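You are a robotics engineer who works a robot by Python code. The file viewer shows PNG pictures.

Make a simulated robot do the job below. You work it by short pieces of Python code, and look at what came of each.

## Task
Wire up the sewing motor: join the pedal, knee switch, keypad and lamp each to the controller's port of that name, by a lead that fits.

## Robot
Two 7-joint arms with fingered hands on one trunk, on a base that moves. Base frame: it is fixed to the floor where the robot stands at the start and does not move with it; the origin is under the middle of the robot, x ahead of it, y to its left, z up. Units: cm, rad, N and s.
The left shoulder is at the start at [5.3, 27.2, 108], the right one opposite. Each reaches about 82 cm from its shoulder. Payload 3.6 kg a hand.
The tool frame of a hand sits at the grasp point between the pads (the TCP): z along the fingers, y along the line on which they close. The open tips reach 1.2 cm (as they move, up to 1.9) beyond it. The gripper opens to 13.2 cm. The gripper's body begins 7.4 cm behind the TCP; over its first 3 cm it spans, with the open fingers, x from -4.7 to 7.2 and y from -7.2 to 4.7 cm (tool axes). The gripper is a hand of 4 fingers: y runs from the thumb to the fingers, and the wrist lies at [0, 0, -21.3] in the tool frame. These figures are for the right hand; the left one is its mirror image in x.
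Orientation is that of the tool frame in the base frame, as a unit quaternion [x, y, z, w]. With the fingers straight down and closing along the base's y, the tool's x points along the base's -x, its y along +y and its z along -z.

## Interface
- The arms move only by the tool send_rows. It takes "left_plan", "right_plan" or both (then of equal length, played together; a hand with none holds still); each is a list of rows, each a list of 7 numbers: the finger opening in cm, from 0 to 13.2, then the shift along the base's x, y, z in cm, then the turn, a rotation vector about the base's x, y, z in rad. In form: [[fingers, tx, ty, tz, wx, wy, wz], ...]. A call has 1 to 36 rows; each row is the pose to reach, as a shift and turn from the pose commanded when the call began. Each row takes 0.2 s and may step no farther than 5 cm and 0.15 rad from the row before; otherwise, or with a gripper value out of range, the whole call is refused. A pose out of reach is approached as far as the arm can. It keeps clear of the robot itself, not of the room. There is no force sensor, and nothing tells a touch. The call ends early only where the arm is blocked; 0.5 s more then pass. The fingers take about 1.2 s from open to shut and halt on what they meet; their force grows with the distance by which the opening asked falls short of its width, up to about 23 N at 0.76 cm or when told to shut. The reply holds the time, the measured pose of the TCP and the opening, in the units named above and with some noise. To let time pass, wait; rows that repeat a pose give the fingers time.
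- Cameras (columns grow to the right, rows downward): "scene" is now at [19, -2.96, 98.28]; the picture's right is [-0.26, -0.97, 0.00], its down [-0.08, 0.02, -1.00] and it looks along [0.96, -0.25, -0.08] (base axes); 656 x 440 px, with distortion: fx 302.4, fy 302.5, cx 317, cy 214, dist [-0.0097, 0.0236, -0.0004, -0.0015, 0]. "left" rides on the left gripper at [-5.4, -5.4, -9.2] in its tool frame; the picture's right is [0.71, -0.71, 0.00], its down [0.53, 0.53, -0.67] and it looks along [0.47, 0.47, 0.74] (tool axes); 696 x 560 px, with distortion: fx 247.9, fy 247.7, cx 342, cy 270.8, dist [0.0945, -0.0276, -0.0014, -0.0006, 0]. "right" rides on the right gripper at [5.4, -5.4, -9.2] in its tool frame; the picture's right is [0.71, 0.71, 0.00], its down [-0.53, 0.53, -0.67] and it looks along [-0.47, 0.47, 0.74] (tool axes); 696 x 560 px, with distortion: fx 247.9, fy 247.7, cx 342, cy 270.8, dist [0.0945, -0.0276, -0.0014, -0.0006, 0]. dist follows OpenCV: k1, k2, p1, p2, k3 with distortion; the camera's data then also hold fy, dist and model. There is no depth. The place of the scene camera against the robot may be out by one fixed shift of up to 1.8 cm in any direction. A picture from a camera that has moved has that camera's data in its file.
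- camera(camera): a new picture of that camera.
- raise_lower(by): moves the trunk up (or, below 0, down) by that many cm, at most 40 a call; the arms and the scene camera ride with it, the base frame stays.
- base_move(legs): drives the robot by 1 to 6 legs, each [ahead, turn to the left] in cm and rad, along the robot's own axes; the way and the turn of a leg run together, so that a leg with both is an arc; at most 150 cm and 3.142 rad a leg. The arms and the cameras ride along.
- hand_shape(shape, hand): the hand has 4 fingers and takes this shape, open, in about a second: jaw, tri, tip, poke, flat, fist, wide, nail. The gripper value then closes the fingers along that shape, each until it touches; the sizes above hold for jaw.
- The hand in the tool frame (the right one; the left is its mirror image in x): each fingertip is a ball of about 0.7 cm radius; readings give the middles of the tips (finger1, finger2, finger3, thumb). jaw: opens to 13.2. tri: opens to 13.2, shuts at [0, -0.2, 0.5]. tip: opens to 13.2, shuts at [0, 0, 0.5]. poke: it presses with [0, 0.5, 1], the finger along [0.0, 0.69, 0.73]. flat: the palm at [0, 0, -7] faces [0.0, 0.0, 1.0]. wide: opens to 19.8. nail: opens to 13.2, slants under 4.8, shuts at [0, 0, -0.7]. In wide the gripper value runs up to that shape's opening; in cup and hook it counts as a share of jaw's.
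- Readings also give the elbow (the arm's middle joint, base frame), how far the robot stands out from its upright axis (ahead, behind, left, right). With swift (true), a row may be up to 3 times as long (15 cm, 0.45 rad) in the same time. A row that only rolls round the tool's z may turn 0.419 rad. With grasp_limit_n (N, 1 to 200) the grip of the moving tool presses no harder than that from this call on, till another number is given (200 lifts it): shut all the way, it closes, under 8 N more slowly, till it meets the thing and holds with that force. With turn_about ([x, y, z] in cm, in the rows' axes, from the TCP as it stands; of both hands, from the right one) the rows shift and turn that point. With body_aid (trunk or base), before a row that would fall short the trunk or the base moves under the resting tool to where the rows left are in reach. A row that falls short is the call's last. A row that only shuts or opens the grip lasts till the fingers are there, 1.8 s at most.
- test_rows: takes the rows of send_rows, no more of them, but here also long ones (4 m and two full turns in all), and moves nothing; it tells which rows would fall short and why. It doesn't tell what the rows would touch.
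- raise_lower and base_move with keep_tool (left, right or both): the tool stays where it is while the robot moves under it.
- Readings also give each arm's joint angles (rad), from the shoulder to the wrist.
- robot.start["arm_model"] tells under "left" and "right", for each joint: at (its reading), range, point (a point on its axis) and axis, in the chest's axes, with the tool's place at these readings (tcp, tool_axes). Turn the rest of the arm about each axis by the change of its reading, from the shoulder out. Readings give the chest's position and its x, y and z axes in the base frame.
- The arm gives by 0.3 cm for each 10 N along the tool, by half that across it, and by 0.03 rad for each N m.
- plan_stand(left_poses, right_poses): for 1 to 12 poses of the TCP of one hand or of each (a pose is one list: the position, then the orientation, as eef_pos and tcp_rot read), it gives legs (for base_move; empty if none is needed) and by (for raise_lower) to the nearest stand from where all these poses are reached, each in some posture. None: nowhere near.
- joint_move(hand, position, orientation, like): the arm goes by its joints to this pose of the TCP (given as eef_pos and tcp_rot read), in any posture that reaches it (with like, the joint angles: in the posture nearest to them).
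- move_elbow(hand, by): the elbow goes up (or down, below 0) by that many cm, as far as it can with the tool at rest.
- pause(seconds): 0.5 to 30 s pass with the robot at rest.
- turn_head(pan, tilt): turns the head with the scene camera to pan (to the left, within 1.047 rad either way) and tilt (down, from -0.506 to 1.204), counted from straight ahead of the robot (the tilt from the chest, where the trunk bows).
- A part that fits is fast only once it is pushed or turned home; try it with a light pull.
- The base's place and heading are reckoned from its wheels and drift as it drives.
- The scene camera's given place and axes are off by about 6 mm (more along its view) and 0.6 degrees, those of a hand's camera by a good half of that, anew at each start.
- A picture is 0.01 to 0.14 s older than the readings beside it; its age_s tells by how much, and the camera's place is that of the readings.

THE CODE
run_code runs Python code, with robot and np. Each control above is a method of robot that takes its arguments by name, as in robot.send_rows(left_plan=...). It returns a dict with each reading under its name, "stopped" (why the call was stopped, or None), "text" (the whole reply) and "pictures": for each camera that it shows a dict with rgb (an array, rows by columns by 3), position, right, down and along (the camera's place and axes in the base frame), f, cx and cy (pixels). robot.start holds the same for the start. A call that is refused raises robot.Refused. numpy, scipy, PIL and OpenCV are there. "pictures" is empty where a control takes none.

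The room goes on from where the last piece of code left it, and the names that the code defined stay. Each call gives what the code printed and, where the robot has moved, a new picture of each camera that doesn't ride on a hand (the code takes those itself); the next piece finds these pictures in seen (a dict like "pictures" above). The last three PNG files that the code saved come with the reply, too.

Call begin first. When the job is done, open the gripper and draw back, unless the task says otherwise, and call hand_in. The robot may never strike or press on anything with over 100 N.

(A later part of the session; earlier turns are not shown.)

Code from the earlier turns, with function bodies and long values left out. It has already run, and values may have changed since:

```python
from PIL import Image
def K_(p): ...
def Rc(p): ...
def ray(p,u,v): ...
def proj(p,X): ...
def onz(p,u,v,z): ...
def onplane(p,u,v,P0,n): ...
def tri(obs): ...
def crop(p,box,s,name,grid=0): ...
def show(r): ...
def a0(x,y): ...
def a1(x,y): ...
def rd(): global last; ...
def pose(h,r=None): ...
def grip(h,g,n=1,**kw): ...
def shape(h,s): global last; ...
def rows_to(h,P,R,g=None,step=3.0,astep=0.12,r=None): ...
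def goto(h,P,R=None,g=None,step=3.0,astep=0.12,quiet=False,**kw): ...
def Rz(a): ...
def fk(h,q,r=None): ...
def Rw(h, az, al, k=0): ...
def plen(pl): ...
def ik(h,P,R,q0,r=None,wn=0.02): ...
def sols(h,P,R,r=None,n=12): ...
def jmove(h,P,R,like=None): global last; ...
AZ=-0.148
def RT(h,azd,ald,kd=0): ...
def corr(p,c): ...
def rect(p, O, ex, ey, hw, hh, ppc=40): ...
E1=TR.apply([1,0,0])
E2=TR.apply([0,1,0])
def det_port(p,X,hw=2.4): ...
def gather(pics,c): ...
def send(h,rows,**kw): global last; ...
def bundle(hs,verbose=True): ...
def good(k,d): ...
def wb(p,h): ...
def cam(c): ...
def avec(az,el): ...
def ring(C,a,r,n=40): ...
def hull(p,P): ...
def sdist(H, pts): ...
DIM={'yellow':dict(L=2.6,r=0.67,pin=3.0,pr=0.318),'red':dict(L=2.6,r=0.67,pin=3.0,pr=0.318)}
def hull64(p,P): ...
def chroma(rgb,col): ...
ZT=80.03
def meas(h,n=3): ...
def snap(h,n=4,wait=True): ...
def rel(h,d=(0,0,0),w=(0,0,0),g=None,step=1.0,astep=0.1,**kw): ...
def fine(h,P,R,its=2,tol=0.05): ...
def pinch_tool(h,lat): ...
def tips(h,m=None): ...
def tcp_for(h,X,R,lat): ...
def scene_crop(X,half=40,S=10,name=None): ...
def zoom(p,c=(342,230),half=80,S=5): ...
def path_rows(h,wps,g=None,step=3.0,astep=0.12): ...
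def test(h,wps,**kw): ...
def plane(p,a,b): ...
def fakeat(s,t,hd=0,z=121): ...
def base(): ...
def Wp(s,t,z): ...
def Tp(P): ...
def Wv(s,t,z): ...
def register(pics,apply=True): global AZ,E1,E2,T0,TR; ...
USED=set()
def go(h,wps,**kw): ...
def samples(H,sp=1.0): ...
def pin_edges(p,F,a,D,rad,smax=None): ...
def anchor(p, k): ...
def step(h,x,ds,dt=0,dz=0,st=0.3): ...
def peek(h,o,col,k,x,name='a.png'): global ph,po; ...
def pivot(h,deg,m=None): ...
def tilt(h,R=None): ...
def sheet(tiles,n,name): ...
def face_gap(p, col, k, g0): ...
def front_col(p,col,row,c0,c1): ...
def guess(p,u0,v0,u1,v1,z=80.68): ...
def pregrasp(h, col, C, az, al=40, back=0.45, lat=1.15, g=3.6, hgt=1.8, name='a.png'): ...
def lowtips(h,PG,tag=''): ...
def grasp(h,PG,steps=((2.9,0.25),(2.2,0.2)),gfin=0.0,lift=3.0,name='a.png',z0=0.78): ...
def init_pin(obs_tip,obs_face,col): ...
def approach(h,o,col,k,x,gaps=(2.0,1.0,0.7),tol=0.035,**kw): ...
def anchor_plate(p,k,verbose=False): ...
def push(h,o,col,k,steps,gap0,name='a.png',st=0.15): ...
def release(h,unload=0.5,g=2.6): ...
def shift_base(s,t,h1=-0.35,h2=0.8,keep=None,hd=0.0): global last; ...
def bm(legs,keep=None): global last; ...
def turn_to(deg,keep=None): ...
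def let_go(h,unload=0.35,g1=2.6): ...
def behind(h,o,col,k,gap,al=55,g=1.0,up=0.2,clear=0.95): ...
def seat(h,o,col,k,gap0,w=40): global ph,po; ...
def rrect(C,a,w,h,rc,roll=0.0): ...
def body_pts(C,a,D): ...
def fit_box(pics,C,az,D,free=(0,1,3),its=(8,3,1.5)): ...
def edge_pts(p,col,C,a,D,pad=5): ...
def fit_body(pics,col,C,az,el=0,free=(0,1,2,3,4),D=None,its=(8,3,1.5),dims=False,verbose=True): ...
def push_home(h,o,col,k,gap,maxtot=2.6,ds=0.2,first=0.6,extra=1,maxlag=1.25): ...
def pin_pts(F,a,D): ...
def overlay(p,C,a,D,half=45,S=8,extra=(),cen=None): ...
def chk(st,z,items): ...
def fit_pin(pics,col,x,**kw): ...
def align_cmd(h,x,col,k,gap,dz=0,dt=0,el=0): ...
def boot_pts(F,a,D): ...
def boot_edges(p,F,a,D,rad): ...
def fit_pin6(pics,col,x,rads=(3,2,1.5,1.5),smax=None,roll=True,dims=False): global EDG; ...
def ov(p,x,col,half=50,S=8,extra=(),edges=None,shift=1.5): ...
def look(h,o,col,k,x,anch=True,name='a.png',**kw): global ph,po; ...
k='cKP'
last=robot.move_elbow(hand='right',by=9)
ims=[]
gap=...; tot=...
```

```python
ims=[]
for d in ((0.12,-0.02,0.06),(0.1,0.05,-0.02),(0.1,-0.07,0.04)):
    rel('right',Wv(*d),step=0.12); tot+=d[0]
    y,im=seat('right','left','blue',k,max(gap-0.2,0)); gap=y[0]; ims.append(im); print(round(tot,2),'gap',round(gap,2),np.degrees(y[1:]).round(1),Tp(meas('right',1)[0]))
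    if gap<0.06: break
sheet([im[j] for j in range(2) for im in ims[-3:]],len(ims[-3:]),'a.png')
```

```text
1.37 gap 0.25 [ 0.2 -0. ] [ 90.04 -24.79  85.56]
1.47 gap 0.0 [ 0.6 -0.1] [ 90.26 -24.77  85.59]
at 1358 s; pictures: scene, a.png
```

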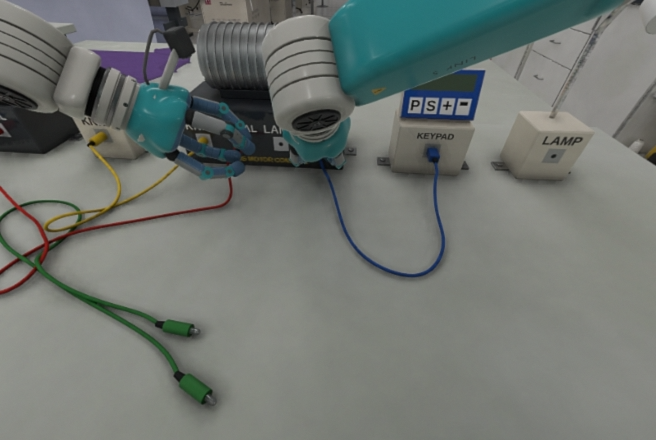

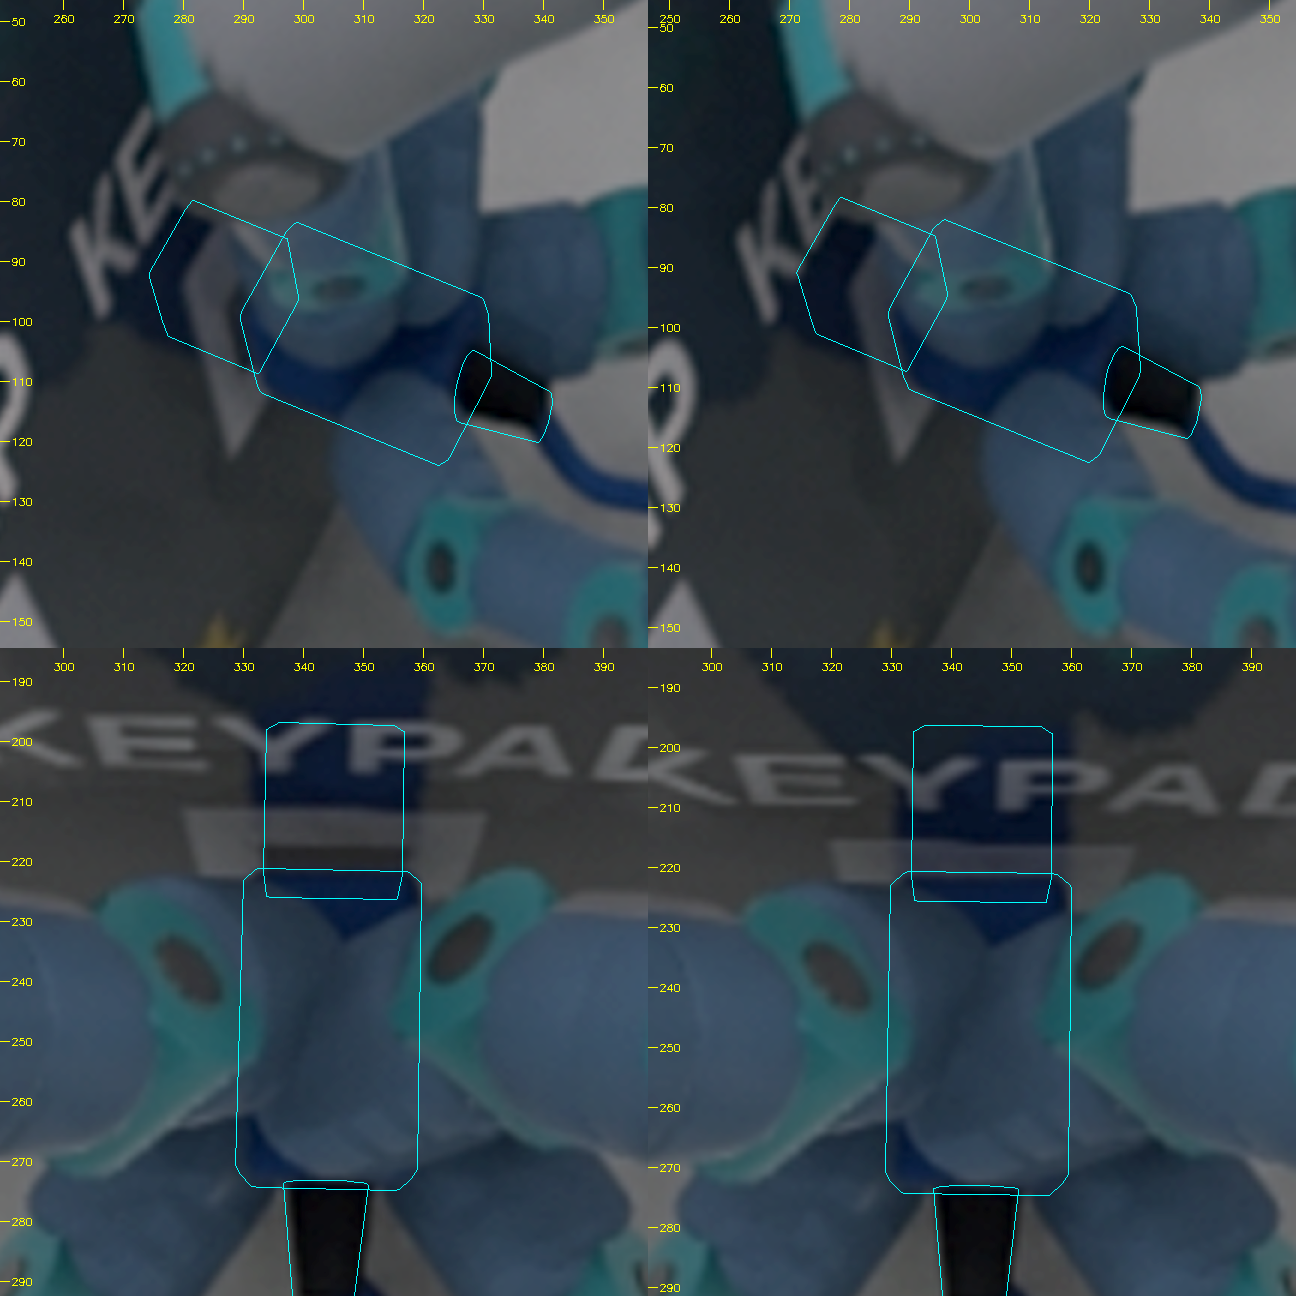

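```python
rel('right',Wv(0.15,0,0.02),step=0.1)
y,im=seat('right','left','blue',k,0); print(y,Tp(meas('right',1)[0]))
rel('right',Wv(-0.6,0.12,-0.2),step=0.2)
let_go('right',0.15,g1=2.9)
rel('right',Wv(-0.8,0,0.3),step=0.4)
y,im=seat('right','left','blue',k,0,w=10); print(y); sheet(im,2,'a.png')
```

```text
[-0.2   0.01 -0.01] [ 90.27 -24.75  85.6 ]
[ 0.02  0.01 -0.  ]
at 1371 s; pictures: scene, a.png
```

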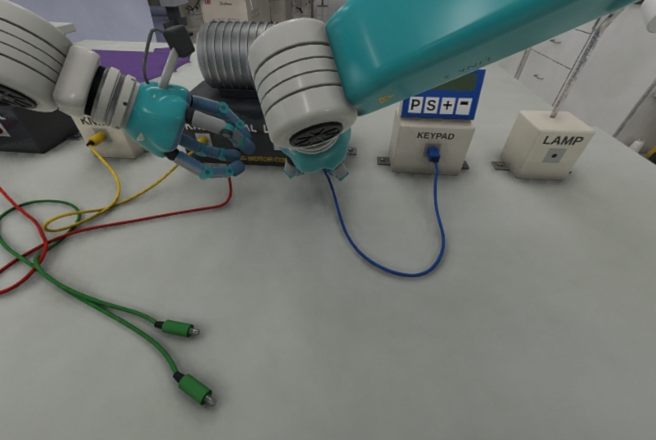

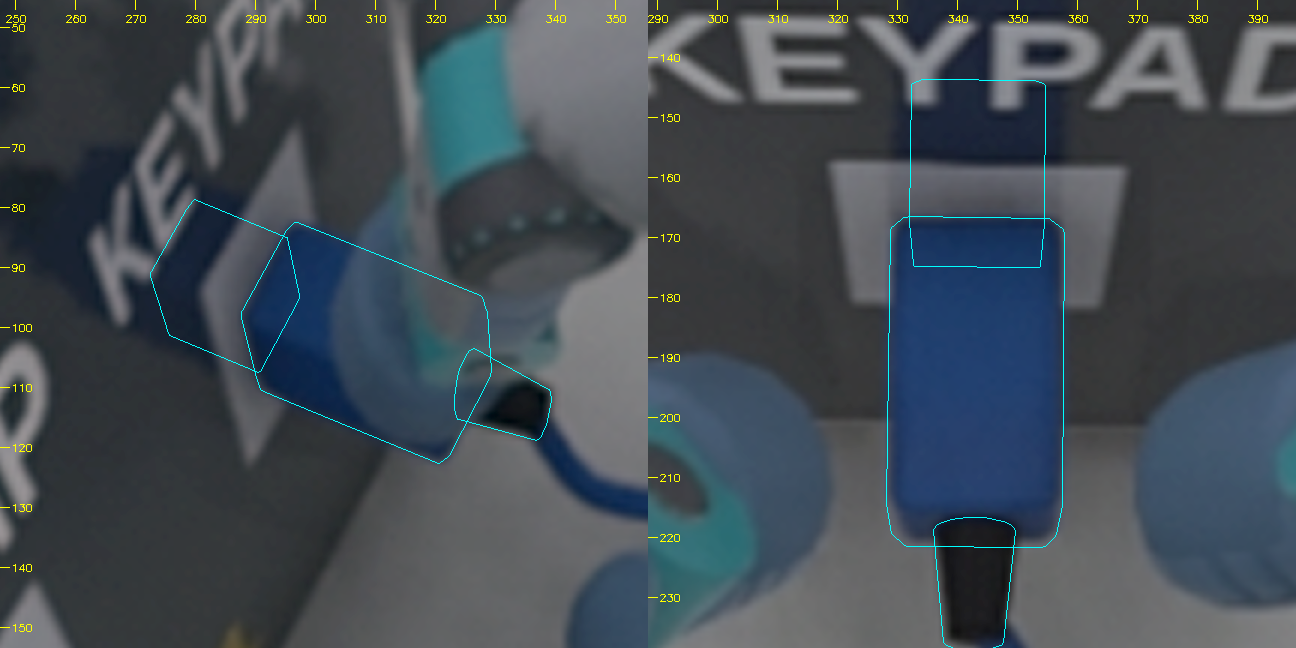

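```python
USED.add('cKP')
rel('right',Wv(-1.5,0,5))
go('right',[(Wp(78,-38,98),RT('right',30,45))],step=2.5)
go('left',[(Wp(78,-10,95),RT('left',-65,50)),(Wp(69,1,93),RT('left',-80,42))],g=9,step=2.5)
pl=snap('left'); print(proj(pl,Wp(68,3,80.3)))
im,_,_=rect(pl,Wp(69,2,80.3),-E2,-E1,16,13,45); Image.fromarray(np.clip(255*(im/255.)**0.75,0,255).astype(np.uint8)).save('a.png')
```

```text
right at [ 77.97 -38.01  97.99] err 0.04 0.004 q [1.538, 1.004, -1.735, 2.292, -2.625, 1.004, 0.838]
!! left hand out of reach, approached as far as the arm can: row 11 (row 11: joint 3, 5 at its end (1 is at the shoulder); short by 1.0 cm and 0.017 rad)
left at [69.47  0.18 92.88] err 0.95 0.024 q [1.868, 1.185, -2.56, 1.883, -2.864, -0.506, 0.129]
[351.48 292.88]
at 1377 s; pictures: scene, a.png
```

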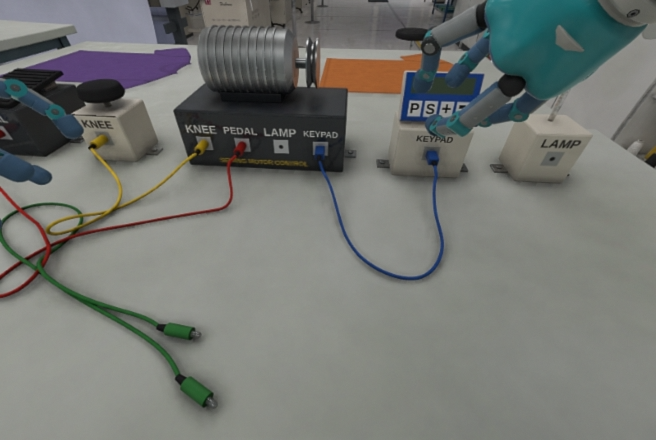

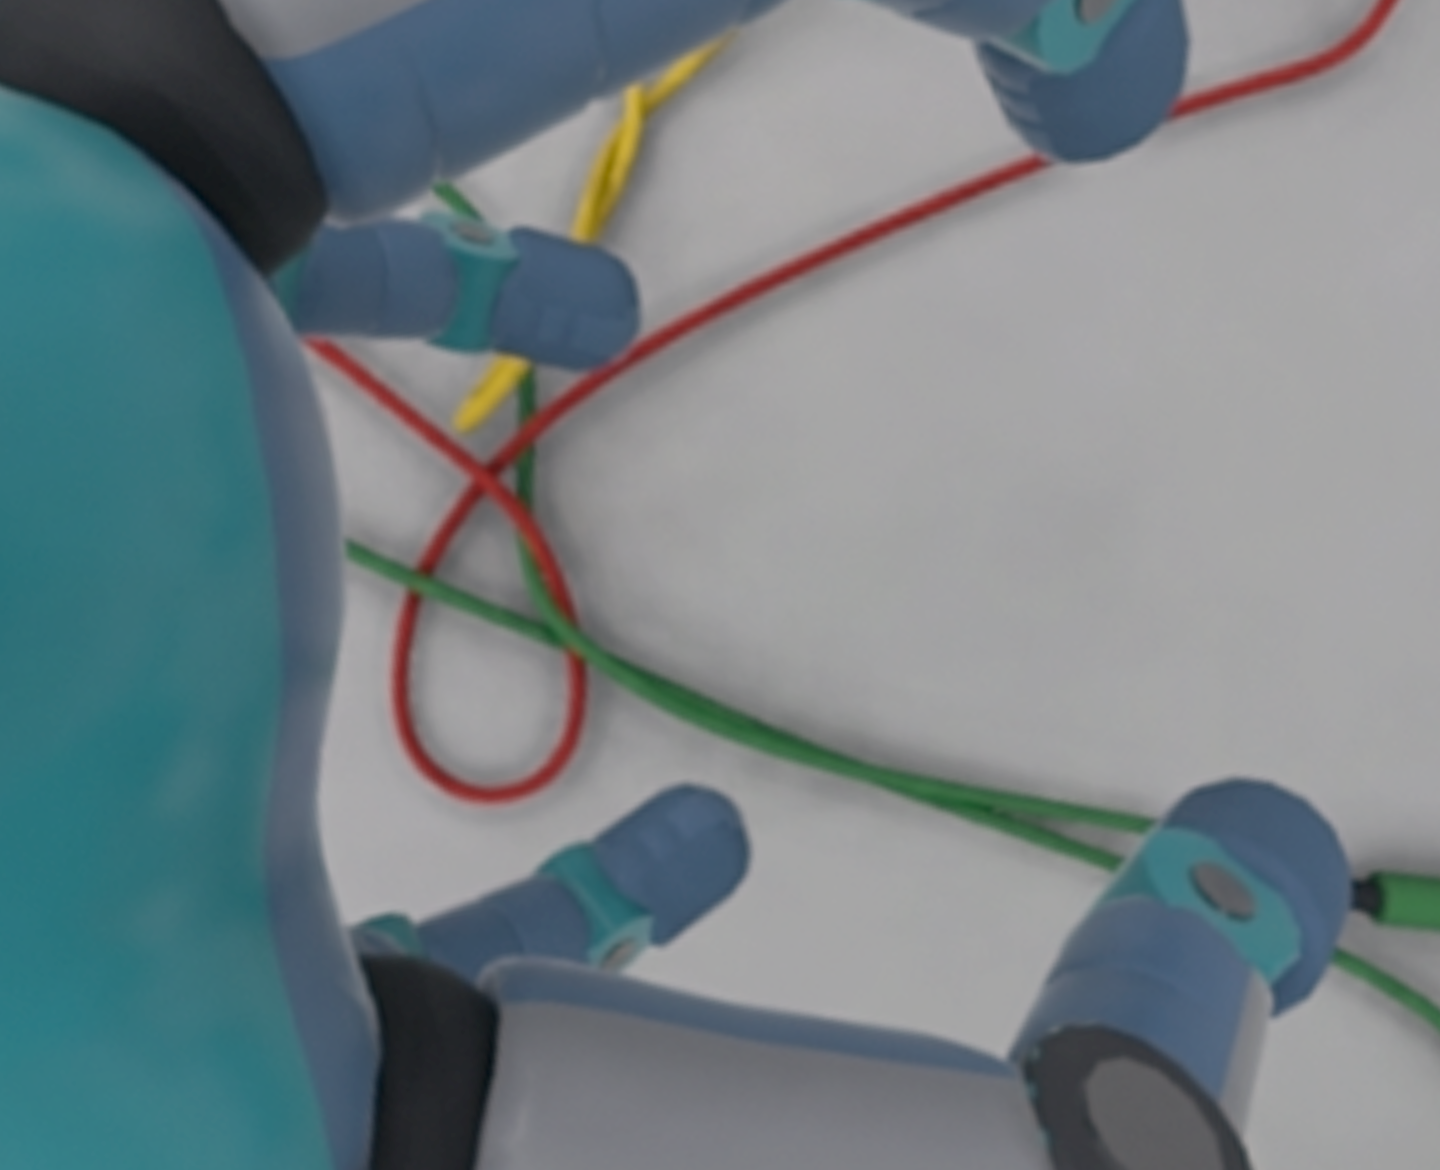

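```python
rel('left',Wv(0,-3,6),g=3.6,step=2)
p=cam('scene')
CB,azB=guess(p,184,381,206,401,z=80.8); CA,azA=guess(p,165,330,193,334,z=80.8)
print(Tp(CB),np.degrees(azB-AZ),Tp(CA),np.degrees(azA-AZ))
st=(*base()[0],base()[1])
chk(st,119,[('left',tuple(Tp(CB).round(1)+[0,0,1]),Rw('left',azB,np.radians(42))),('left',tuple(Tp(CB).round(1)+[0,0,10]),Rw('left',azB,np.radians(42))),('left',tuple(Tp(CA).round(1)+[0,0,1]),Rw('left',azA,np.radians(42))),('left',(67,-19,82),RT('left',-90,42))])
chk(st,138,[('left',(66,6,z),RT('left',-60,al)) for z,al in((120,42),(145,42),(160,50),(175,60))])
print(last['left_joint angles'])
```

```text
!! left hand out of reach, approached as far as the arm can: row 1 (row 1: joint 3, 5 at its end (1 is at the shoulder); short by 0.9 cm and 0.0 rad)
[ 57.3  -17.65  80.8 ] -118.02749685163882 [ 61.88 -14.23  80.8 ] -92.88356699208
   left (np.float64(57.3), np.float64(-17.6), np.float64(81.8)) [([0.67, 0.81, -1.14, 1.94, 1.6, -1.09, 1.19], 0.57, [49.0, 19.0, 103.0]), ([0.82, 0.86, -1.34, 1.95, -1.45, 0.93, -1.97], 0.57, [51.0, 20.0, 106.0])]
   left (np.float64(57.3), np.float64(-17.6), np.float64(90.8)) [([0.86, 0.93, -1.14, 2.13, 1.75, -1.08, 1.35], 0.38, [52.0, 21.0, 109.0]), ([0.94, 0.95, -1.23, 2.13, -1.35, 1.01, -1.81], 0.38, [52.0, 21.0, 111.0])]
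   left (np.float64(61.9), np.float64(-14.2), np.float64(81.8)) [([0.66, 0.98, -1.19, 2.0, -1.62, 0.77, -1.64], 0.52, [47.0, 23.0, 106.0]), ([0.74, 1.0, -1.28, 2.0, 1.56, -0.7, 1.5], 0.51, [48.0, 23.0, 107.0])]
   left (67, -19, 82) [([0.84, 0.82, -1.29, 1.84, -1.62, 0.71, -1.52], 0.67, [52.0, 19.0, 106.0]), ([1.61, 0.62, -2.34, 1.83, -2.13, -0.21, -0.5], 0.23, [62.0, 9.0, 123.0])]
   left (66, 6, 120) [([0.09, 1.4, -0.06, 2.14, 1.85, -1.07, 1.73], 0.37, [32.0, 30.0, 133.0]), ([0.1, 1.45, -0.1, 2.14, -1.26, 1.02, -1.43], 0.37, [32.0, 30.0, 134.0])]
   left (66, 6, 145) [([1.46, 1.84, -0.95, 1.94, -0.69, 1.28, -1.37], 0.57, [34.0, 28.0, 150.0]), ([0.91, 1.72, -0.29, 1.91, 2.34, -1.38, 1.89], 0.52, [36.0, 29.0, 147.0])]
   left (66, 6, 160) [([1.92, 1.67, -1.07, 1.56, -0.63, 1.53, -1.24], 0.48, [38.0, 26.0, 154.0]), ([1.7, 1.63, -0.77, 1.55, 2.45, -1.58, 1.96], 0.42, [40.0, 26.0, 152.0])]
   left (66, 6, 175) [([2.14, 1.33, -0.84, 0.95, 2.33, -1.82, 2.01], 0.19, [45.0, 20.0, 159.0]), ([-0.68, 2.56, 1.68, 0.58, 2.6, -1.84, 1.78], 0.01, [42.0, 16.0, 162.0])]
[1.887, 1.183, -2.562, 1.892, -2.857, -0.508, 0.14]
at 1378 s; pictures: scene
```

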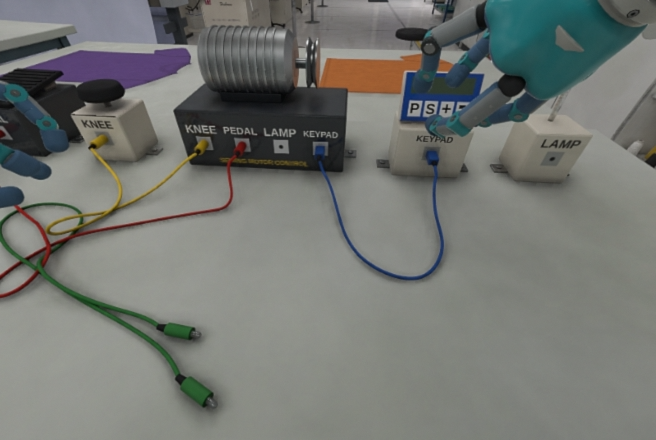

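```python
last=robot.raise_lower(by=9); print(Tp(last['left_eef_pos']),Tp(last['right_eef_pos']))
jmove('left',Wp(64,-12,101),RT('left',-100,42),like=[0.94,0.95,-1.23,2.13,-1.35,1.01,-1.81])
last=robot.raise_lower(by=-8); print(Tp(last['left_eef_pos']),last['chest position'])
go('left',[(Wp(60,-15.5,88),RT('left',-108,42))],g=3.6,step=2)
pl=snap('left'); print(proj(pl,CB),proj(pl,CA))
sheet([zoom(pl,(342,260),110,5)],1,'a.png')
```

```text
[ 69.71  -0.27 102.63] [ 77.99 -38.04 106.75]
left None [61.23, -22.56, 101.04] [0.862, 1.103, -1.115, 2.026, -1.292, 0.942, -1.789] [52.61, 15.8, 121.88]
[ 64.05 -11.94  93.09] [26.24, -34.08, 120.68]
left at [ 59.85 -15.51  87.86] err 0.2 0.004 q [0.661, 0.911, -0.997, 2.023, -1.51, 1.094, -1.808]
[362.02 225.44] [321.36 284.18]
at 1386 s; pictures: scene, a.png
```

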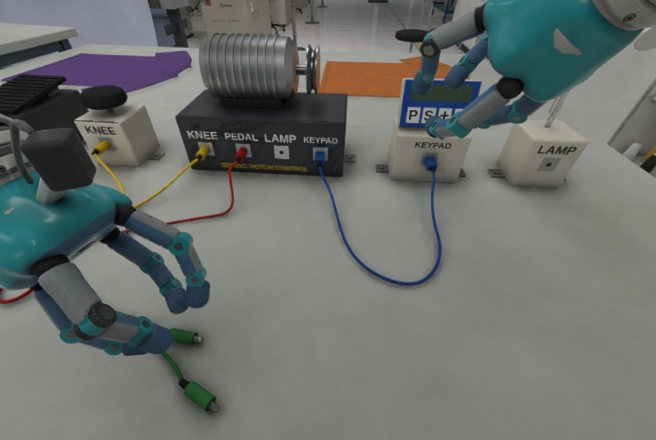

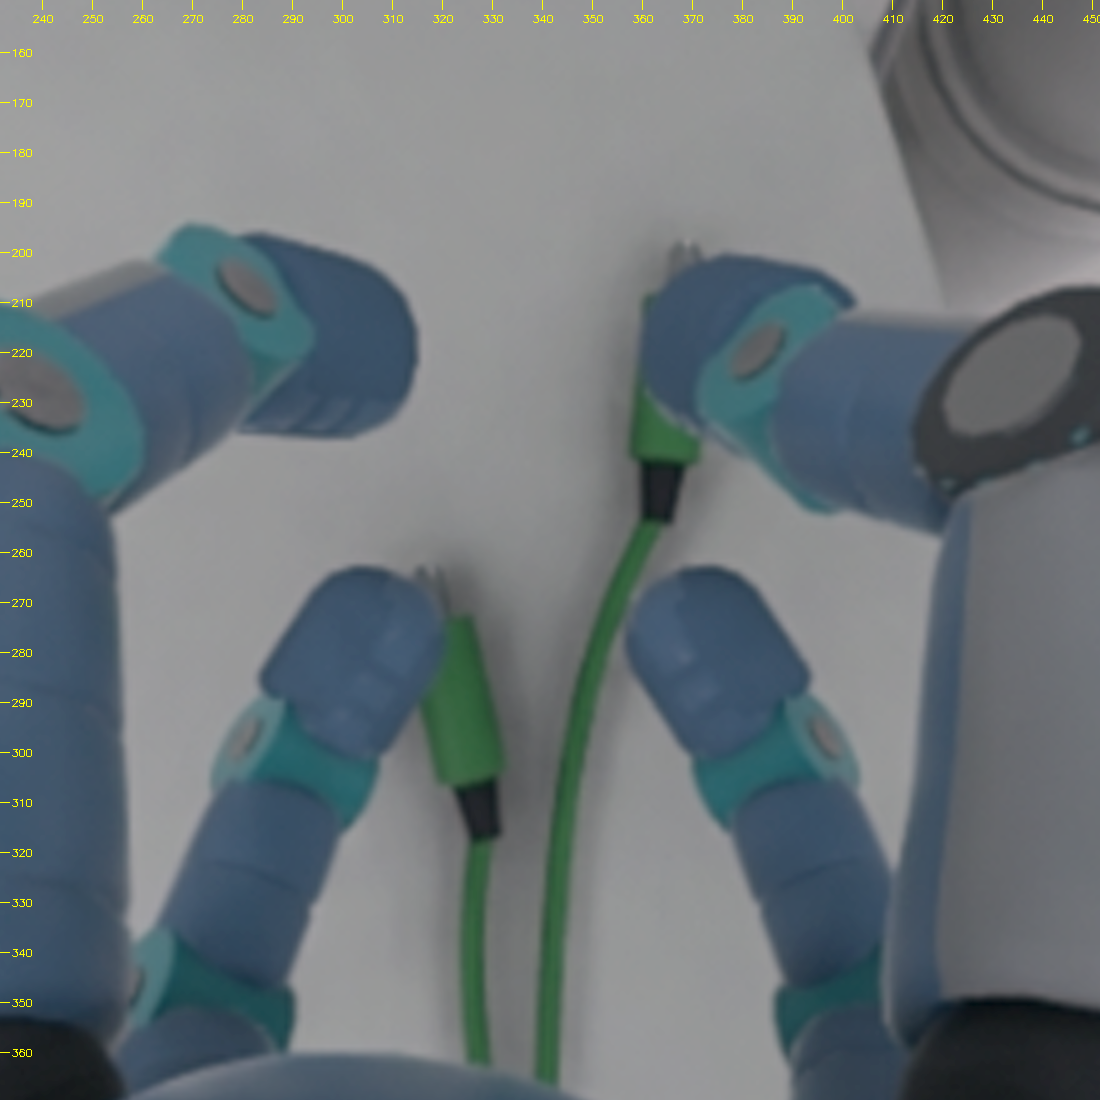

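```python
CB,azB=guess(pl,364,242,367.5,208,z=80.6); print(Tp(CB),np.degrees(azB-AZ))
DIM['green']=dict(L=2.6,r=0.53,pin=0.95,pr=0.275,round=False)
Rk=Rw('left',azB,np.radians(42)); Pk=tcp_for('left',CB+[0,0,0.2],Rk,1.05)
go('left',[(Pk+[0,0,3],Rk)],g=3.6,step=1.5)
pl2=snap('left')
x=fit_body([pl2],'green',np.r_[CB[:2],ZT+0.53],azB,free=(0,1,3),dims=True)
D=dict(DIM['green'],L=x[5],r=x[6])
sheet([overlay(pl2,x[:3],avec(x[3],0),D,half=50,S=10,cen=x[:3])],1,'a.png')
```

```text
[ 56.98 -17.61  80.6 ] -114.26967617362077
left at [ 56.71 -18.08  84.79] err 0.14 0.007 q [0.637, 0.827, -1.082, 2.014, -1.59, 1.091, -1.845]
fit [57.095, -17.44, 80.56] az -114.46 el 0.0 L,r [2.607, 0.541] rms 0.21 [207]
at 1388 s; pictures: scene, a.png
```

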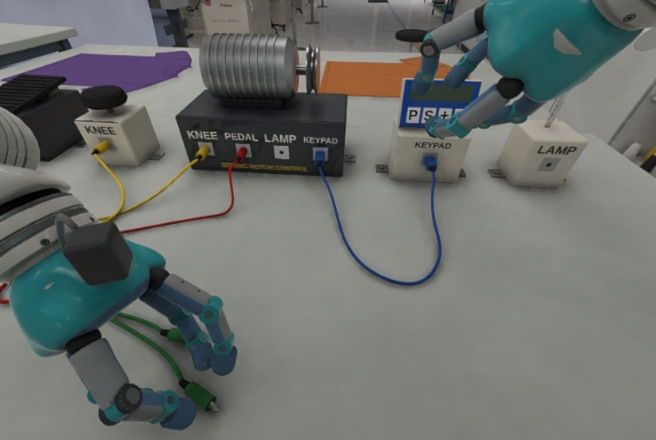

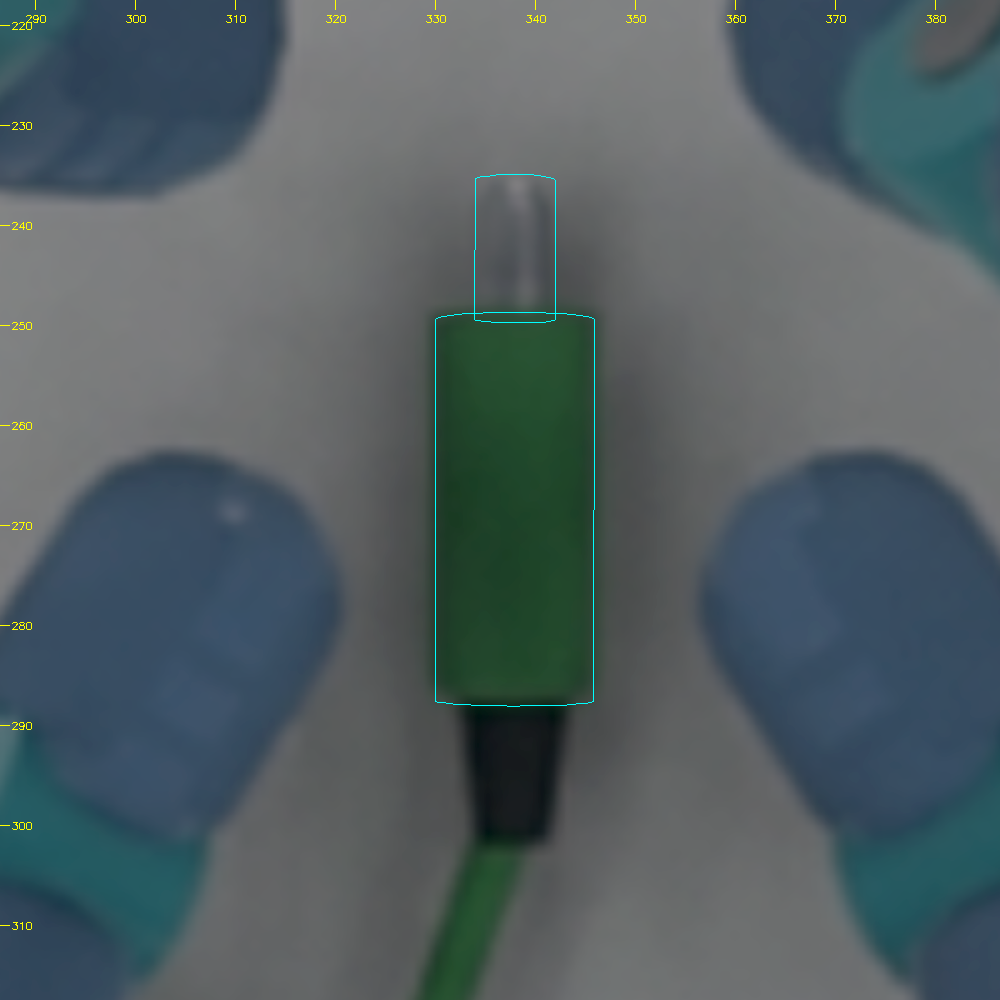

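```python
DIM['green']=dict(L=2.6,r=0.55,pin=0.95,pr=0.275,round=True,boot=(0.36,0.26,1.0))
PG=pregrasp('left','green',x[:3],x[3],al=42,back=0.85,lat=1.05,g=3.4,name='b.png')
grasp('left',PG,steps=((2.7,0.22),(2.1,0.17),(1.3,0.05)),gfin=0.6,z0=0.8,lift=3.5)
```

```text
left at [ 57.24 -17.43  84.45] err 0.27 0.004 q [0.634, 0.833, -1.077, 1.99, -1.576, 1.094, -1.888]
fine left residual [-0.06 -0.02  0.21] [0.0, 0.004, 0.004]
fit [56.955, -17.346, 80.58] az -113.97 el 0.0 L,r [2.6, 0.55] rms 0.28 [227]
fine left residual [-0.09  0.09 -0.19] [-0.002, -0.007, -0.006]
fit [57.085, -17.41, 80.58] az -114.69 el 0.0 L,r [2.6, 0.55] rms 0.25 [225]
low tips: along -0.92 lateral -0.03 z [2.21 2.21] q [0.618, 0.833, -1.08, 1.983, -1.583, 1.082, -1.887]
down low tips: along -0.97 lateral -0.07 z [0.79 0.68] half span 1.7 gap 3.43 [-2.4  -0.03  0.46 -0.03  2.33  0.48  2.46  0.04  0.53  0.01 -2.45  0.43]
2.7 low tips: along -0.67 lateral -0.1 z [0.84 0.83] half span 1.46 gap 2.75 [-1.96  0.05  0.47  0.    2.01  0.5   2.04 -0.07  0.56  0.   -2.    0.56]
2.1 low tips: along -0.66 lateral -0.02 z [0.8  0.76] half span 1.18 gap 2.0 [-1.71  0.01  0.53 -0.03  1.69  0.47  1.69  0.07  0.48  0.03 -1.71  0.46]
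1.3 low tips: along -0.38 lateral -0.12 z [0.79 0.89] half span 0.92 gap 1.83 [-0.4   0.02 -0.1   0.01  1.3   0.41  1.29 -0.02  0.31  0.02 -0.71  0.08]
shut low tips: along -0.41 lateral -0.14 z [0.98 0.89] half span 0.9 gap 1.8 [-0.32  0.06 -0.19 -0.02  1.21  0.23  1.29 -0.02  0.31  0.02 -0.71  0.08]
lifted low tips: along -0.54 lateral -0.2 z [4.64 4.56] half span 0.9 gap 1.8 [-0.32  0.06 -0.19 -0.02  1.21  0.23  1.29 -0.02  0.31  0.02 -0.71  0.08]
at 1421 s; pictures: scene, b.png, a.png
```

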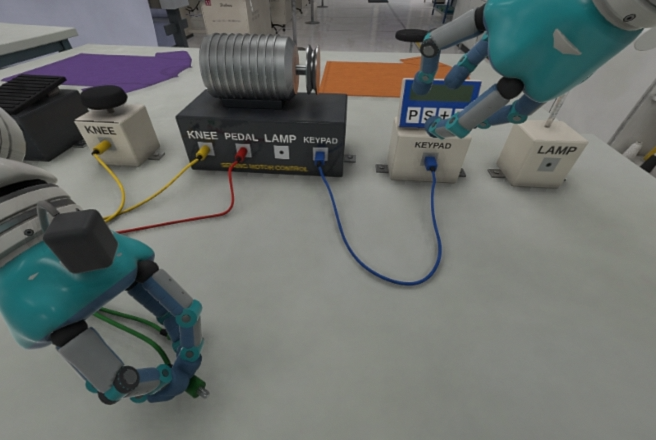

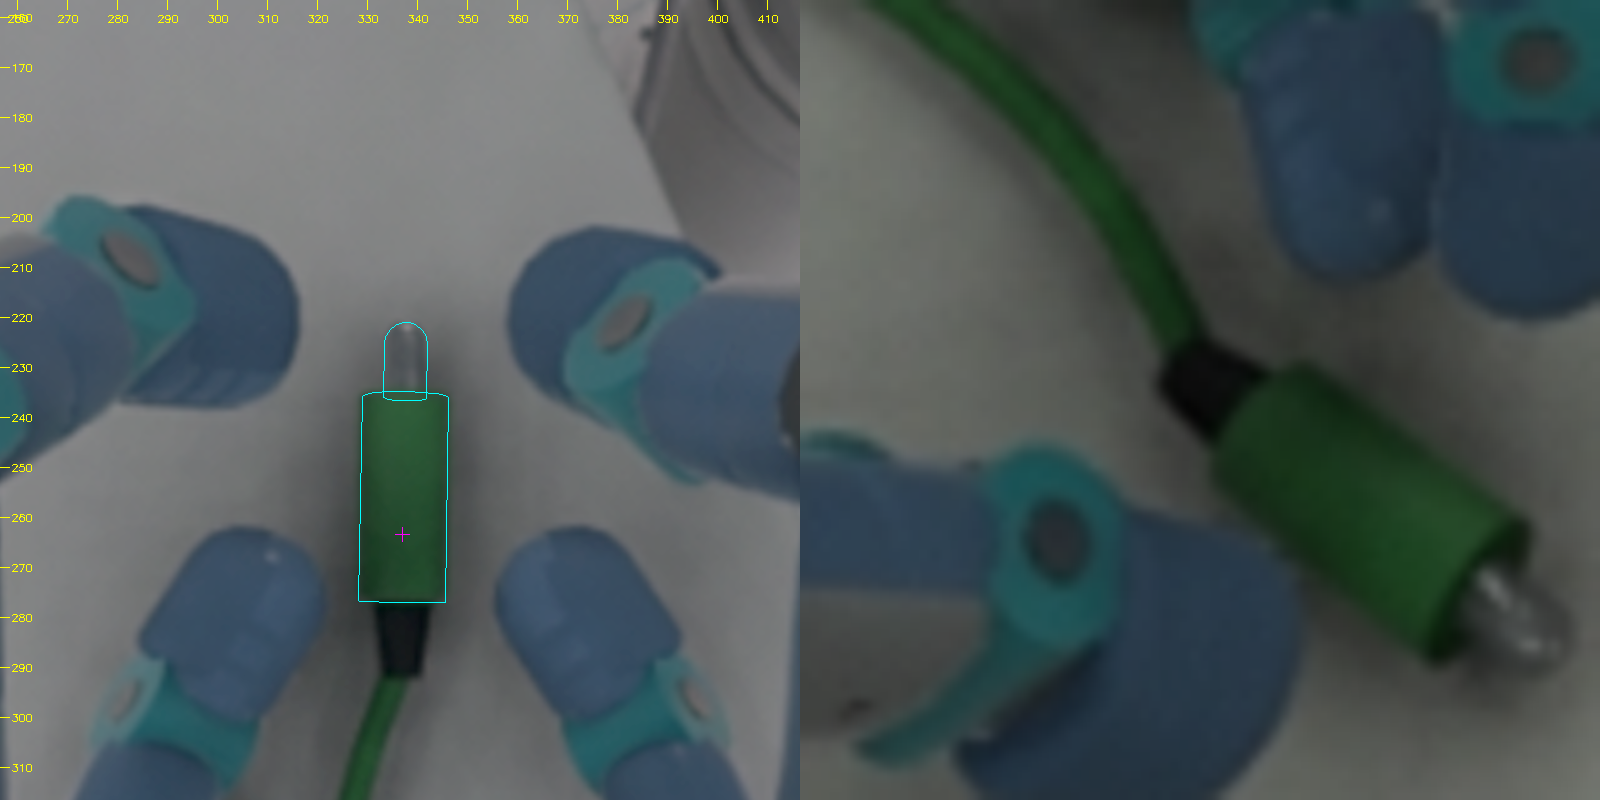

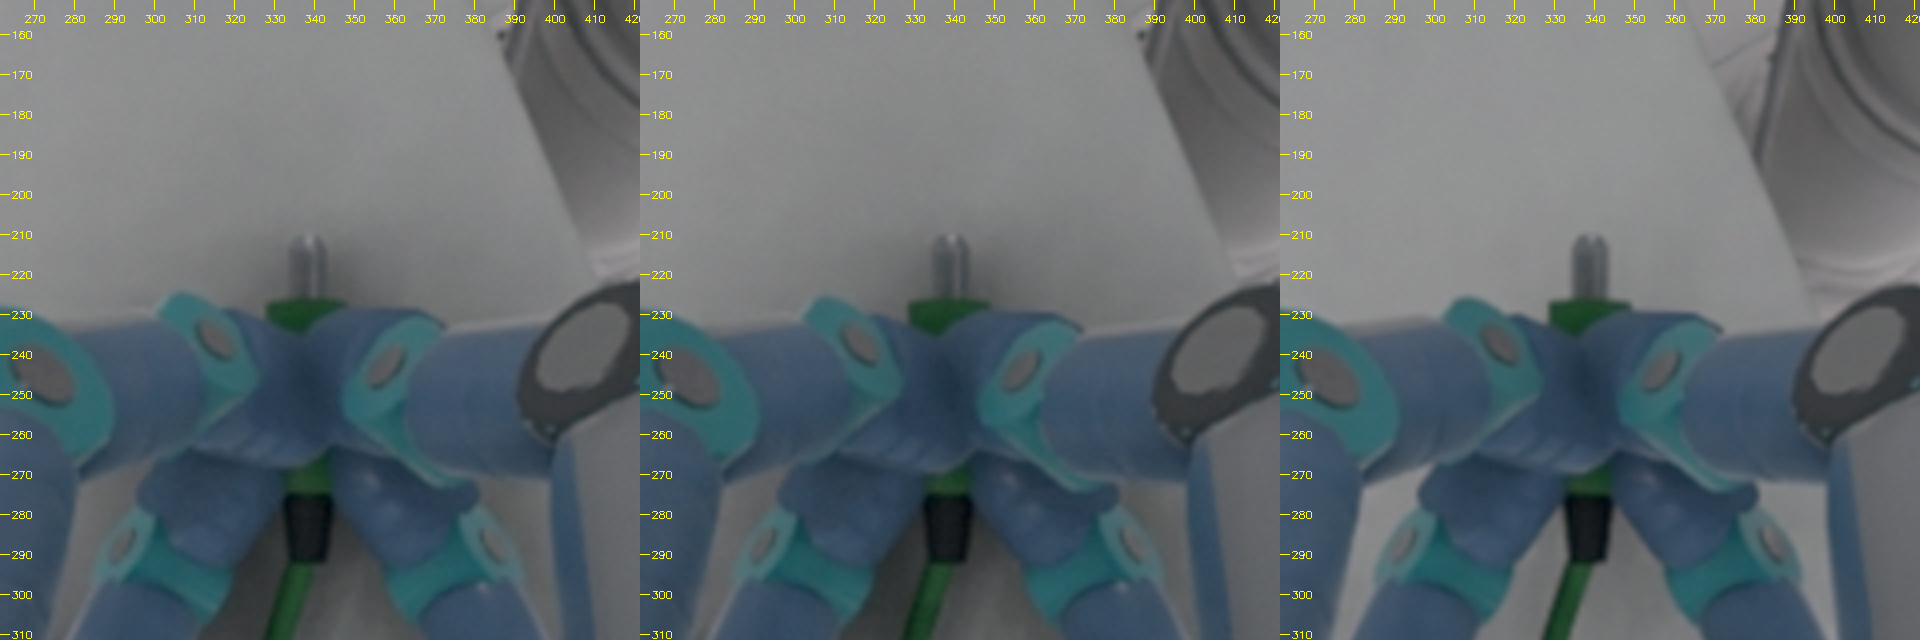

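```python
Pg=Tp(pose('left')[0]); print(Pg)
go('left',[(Wp(60,-15,91),RT('left',-105,42)),(Wp(69,-14.5,91),RT('left',-82,42))],step=0.7)
last=robot.turn_head(pan=0.6,tilt=0.95)
p=cam('scene'); pl=snap('left',2)
sheet([pl['rgb']],1,'a.png')
```

```text
[ 56.98 -17.24  85.45]
left at [ 68.99 -14.63  90.96] err 0.14 0.003 q [0.696, 0.922, -0.906, 1.981, -1.662, 0.96, -1.381]
at 1432 s; pictures: scene, a.png
```

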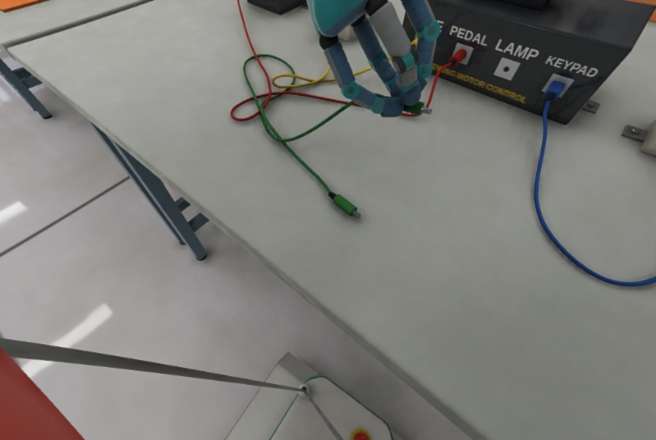

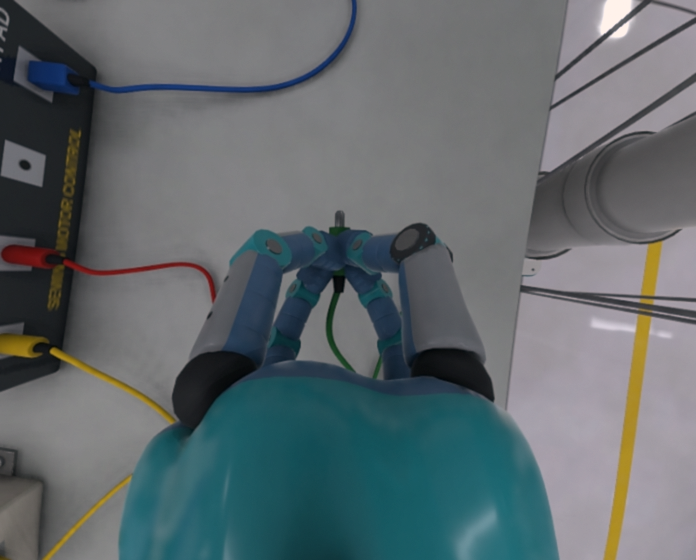

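```python
go('left',[(Wp(71.5,-18.5,88),RT('left',-80,42)),(Wp(71.5,-20.5,84),RT('left',-82,42))],step=0.6)
p=cam('scene'); sheet([zoom(p,(300,130),110,5)],1,'a.png')
```

```text
left at [ 71.6  -20.42  84.08] err 0.15 0.008 q [0.717, 0.675, -1.023, 1.726, -1.789, 0.89, -1.415]
at 1438 s; pictures: scene, a.png
```

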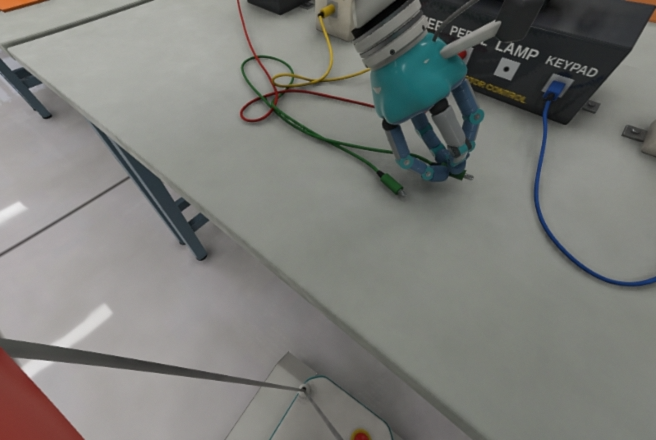

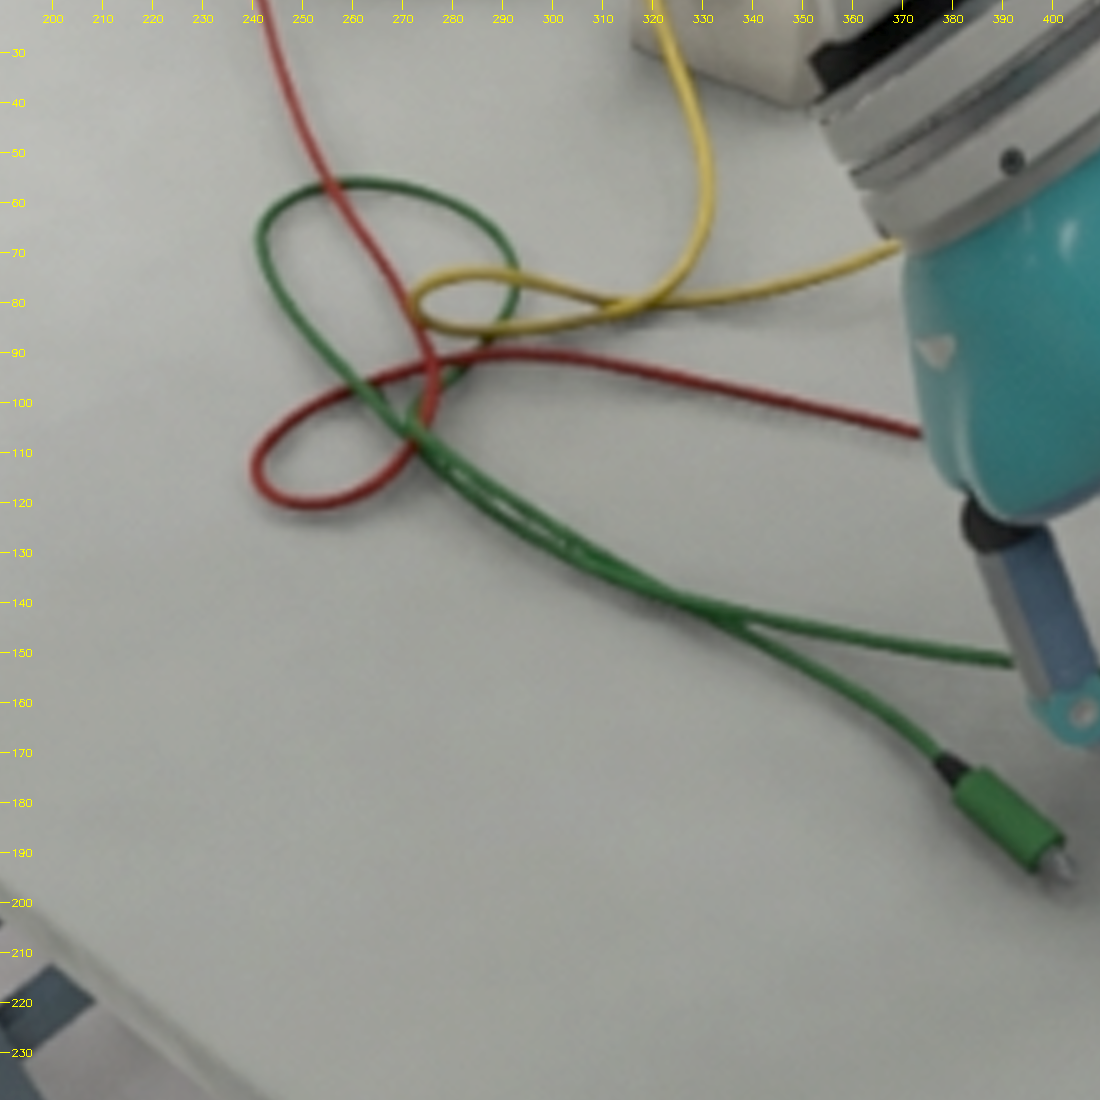

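```python
rel('left',[0,0,Pg[2]-3.5+0.1-Tp(meas('left',1)[0])[2]],step=0.4)
grip('left',2.2); grip('left',3.4,n=2); rel('left',[0,0,4],step=1)
go('left',[(Wp(66,-6,87.5),RT('left',-100,42))],g=9,step=2)
pa_=snap('left')
go('left',[(Wp(67,2,87.5),RT('left',-100,42))],g=9,step=2)
pb_=snap('left')
G_=lambda im:np.clip(255*(im/255.)**0.75,0,255).astype(np.uint8)
sheet([G_(rect(pa_,Wp(66,-7,80.4),-E2,-E1,11,4,80)[0]),G_(rect(pb_,Wp(68,0,80.4),-E2,-E1,11,6,80)[0])],1,'a.png')
```

```text
left at [66.04 -6.03 87.62] err 0.13 0.005 q [0.606, 1.037, -0.864, 1.808, -1.319, 1.131, -2.053]
left at [66.99  2.18 87.19] err 0.36 0.004 q [0.56, 1.122, -0.794, 1.639, -1.19, 1.248, -2.292]
at 1451 s; pictures: scene, a.png
```

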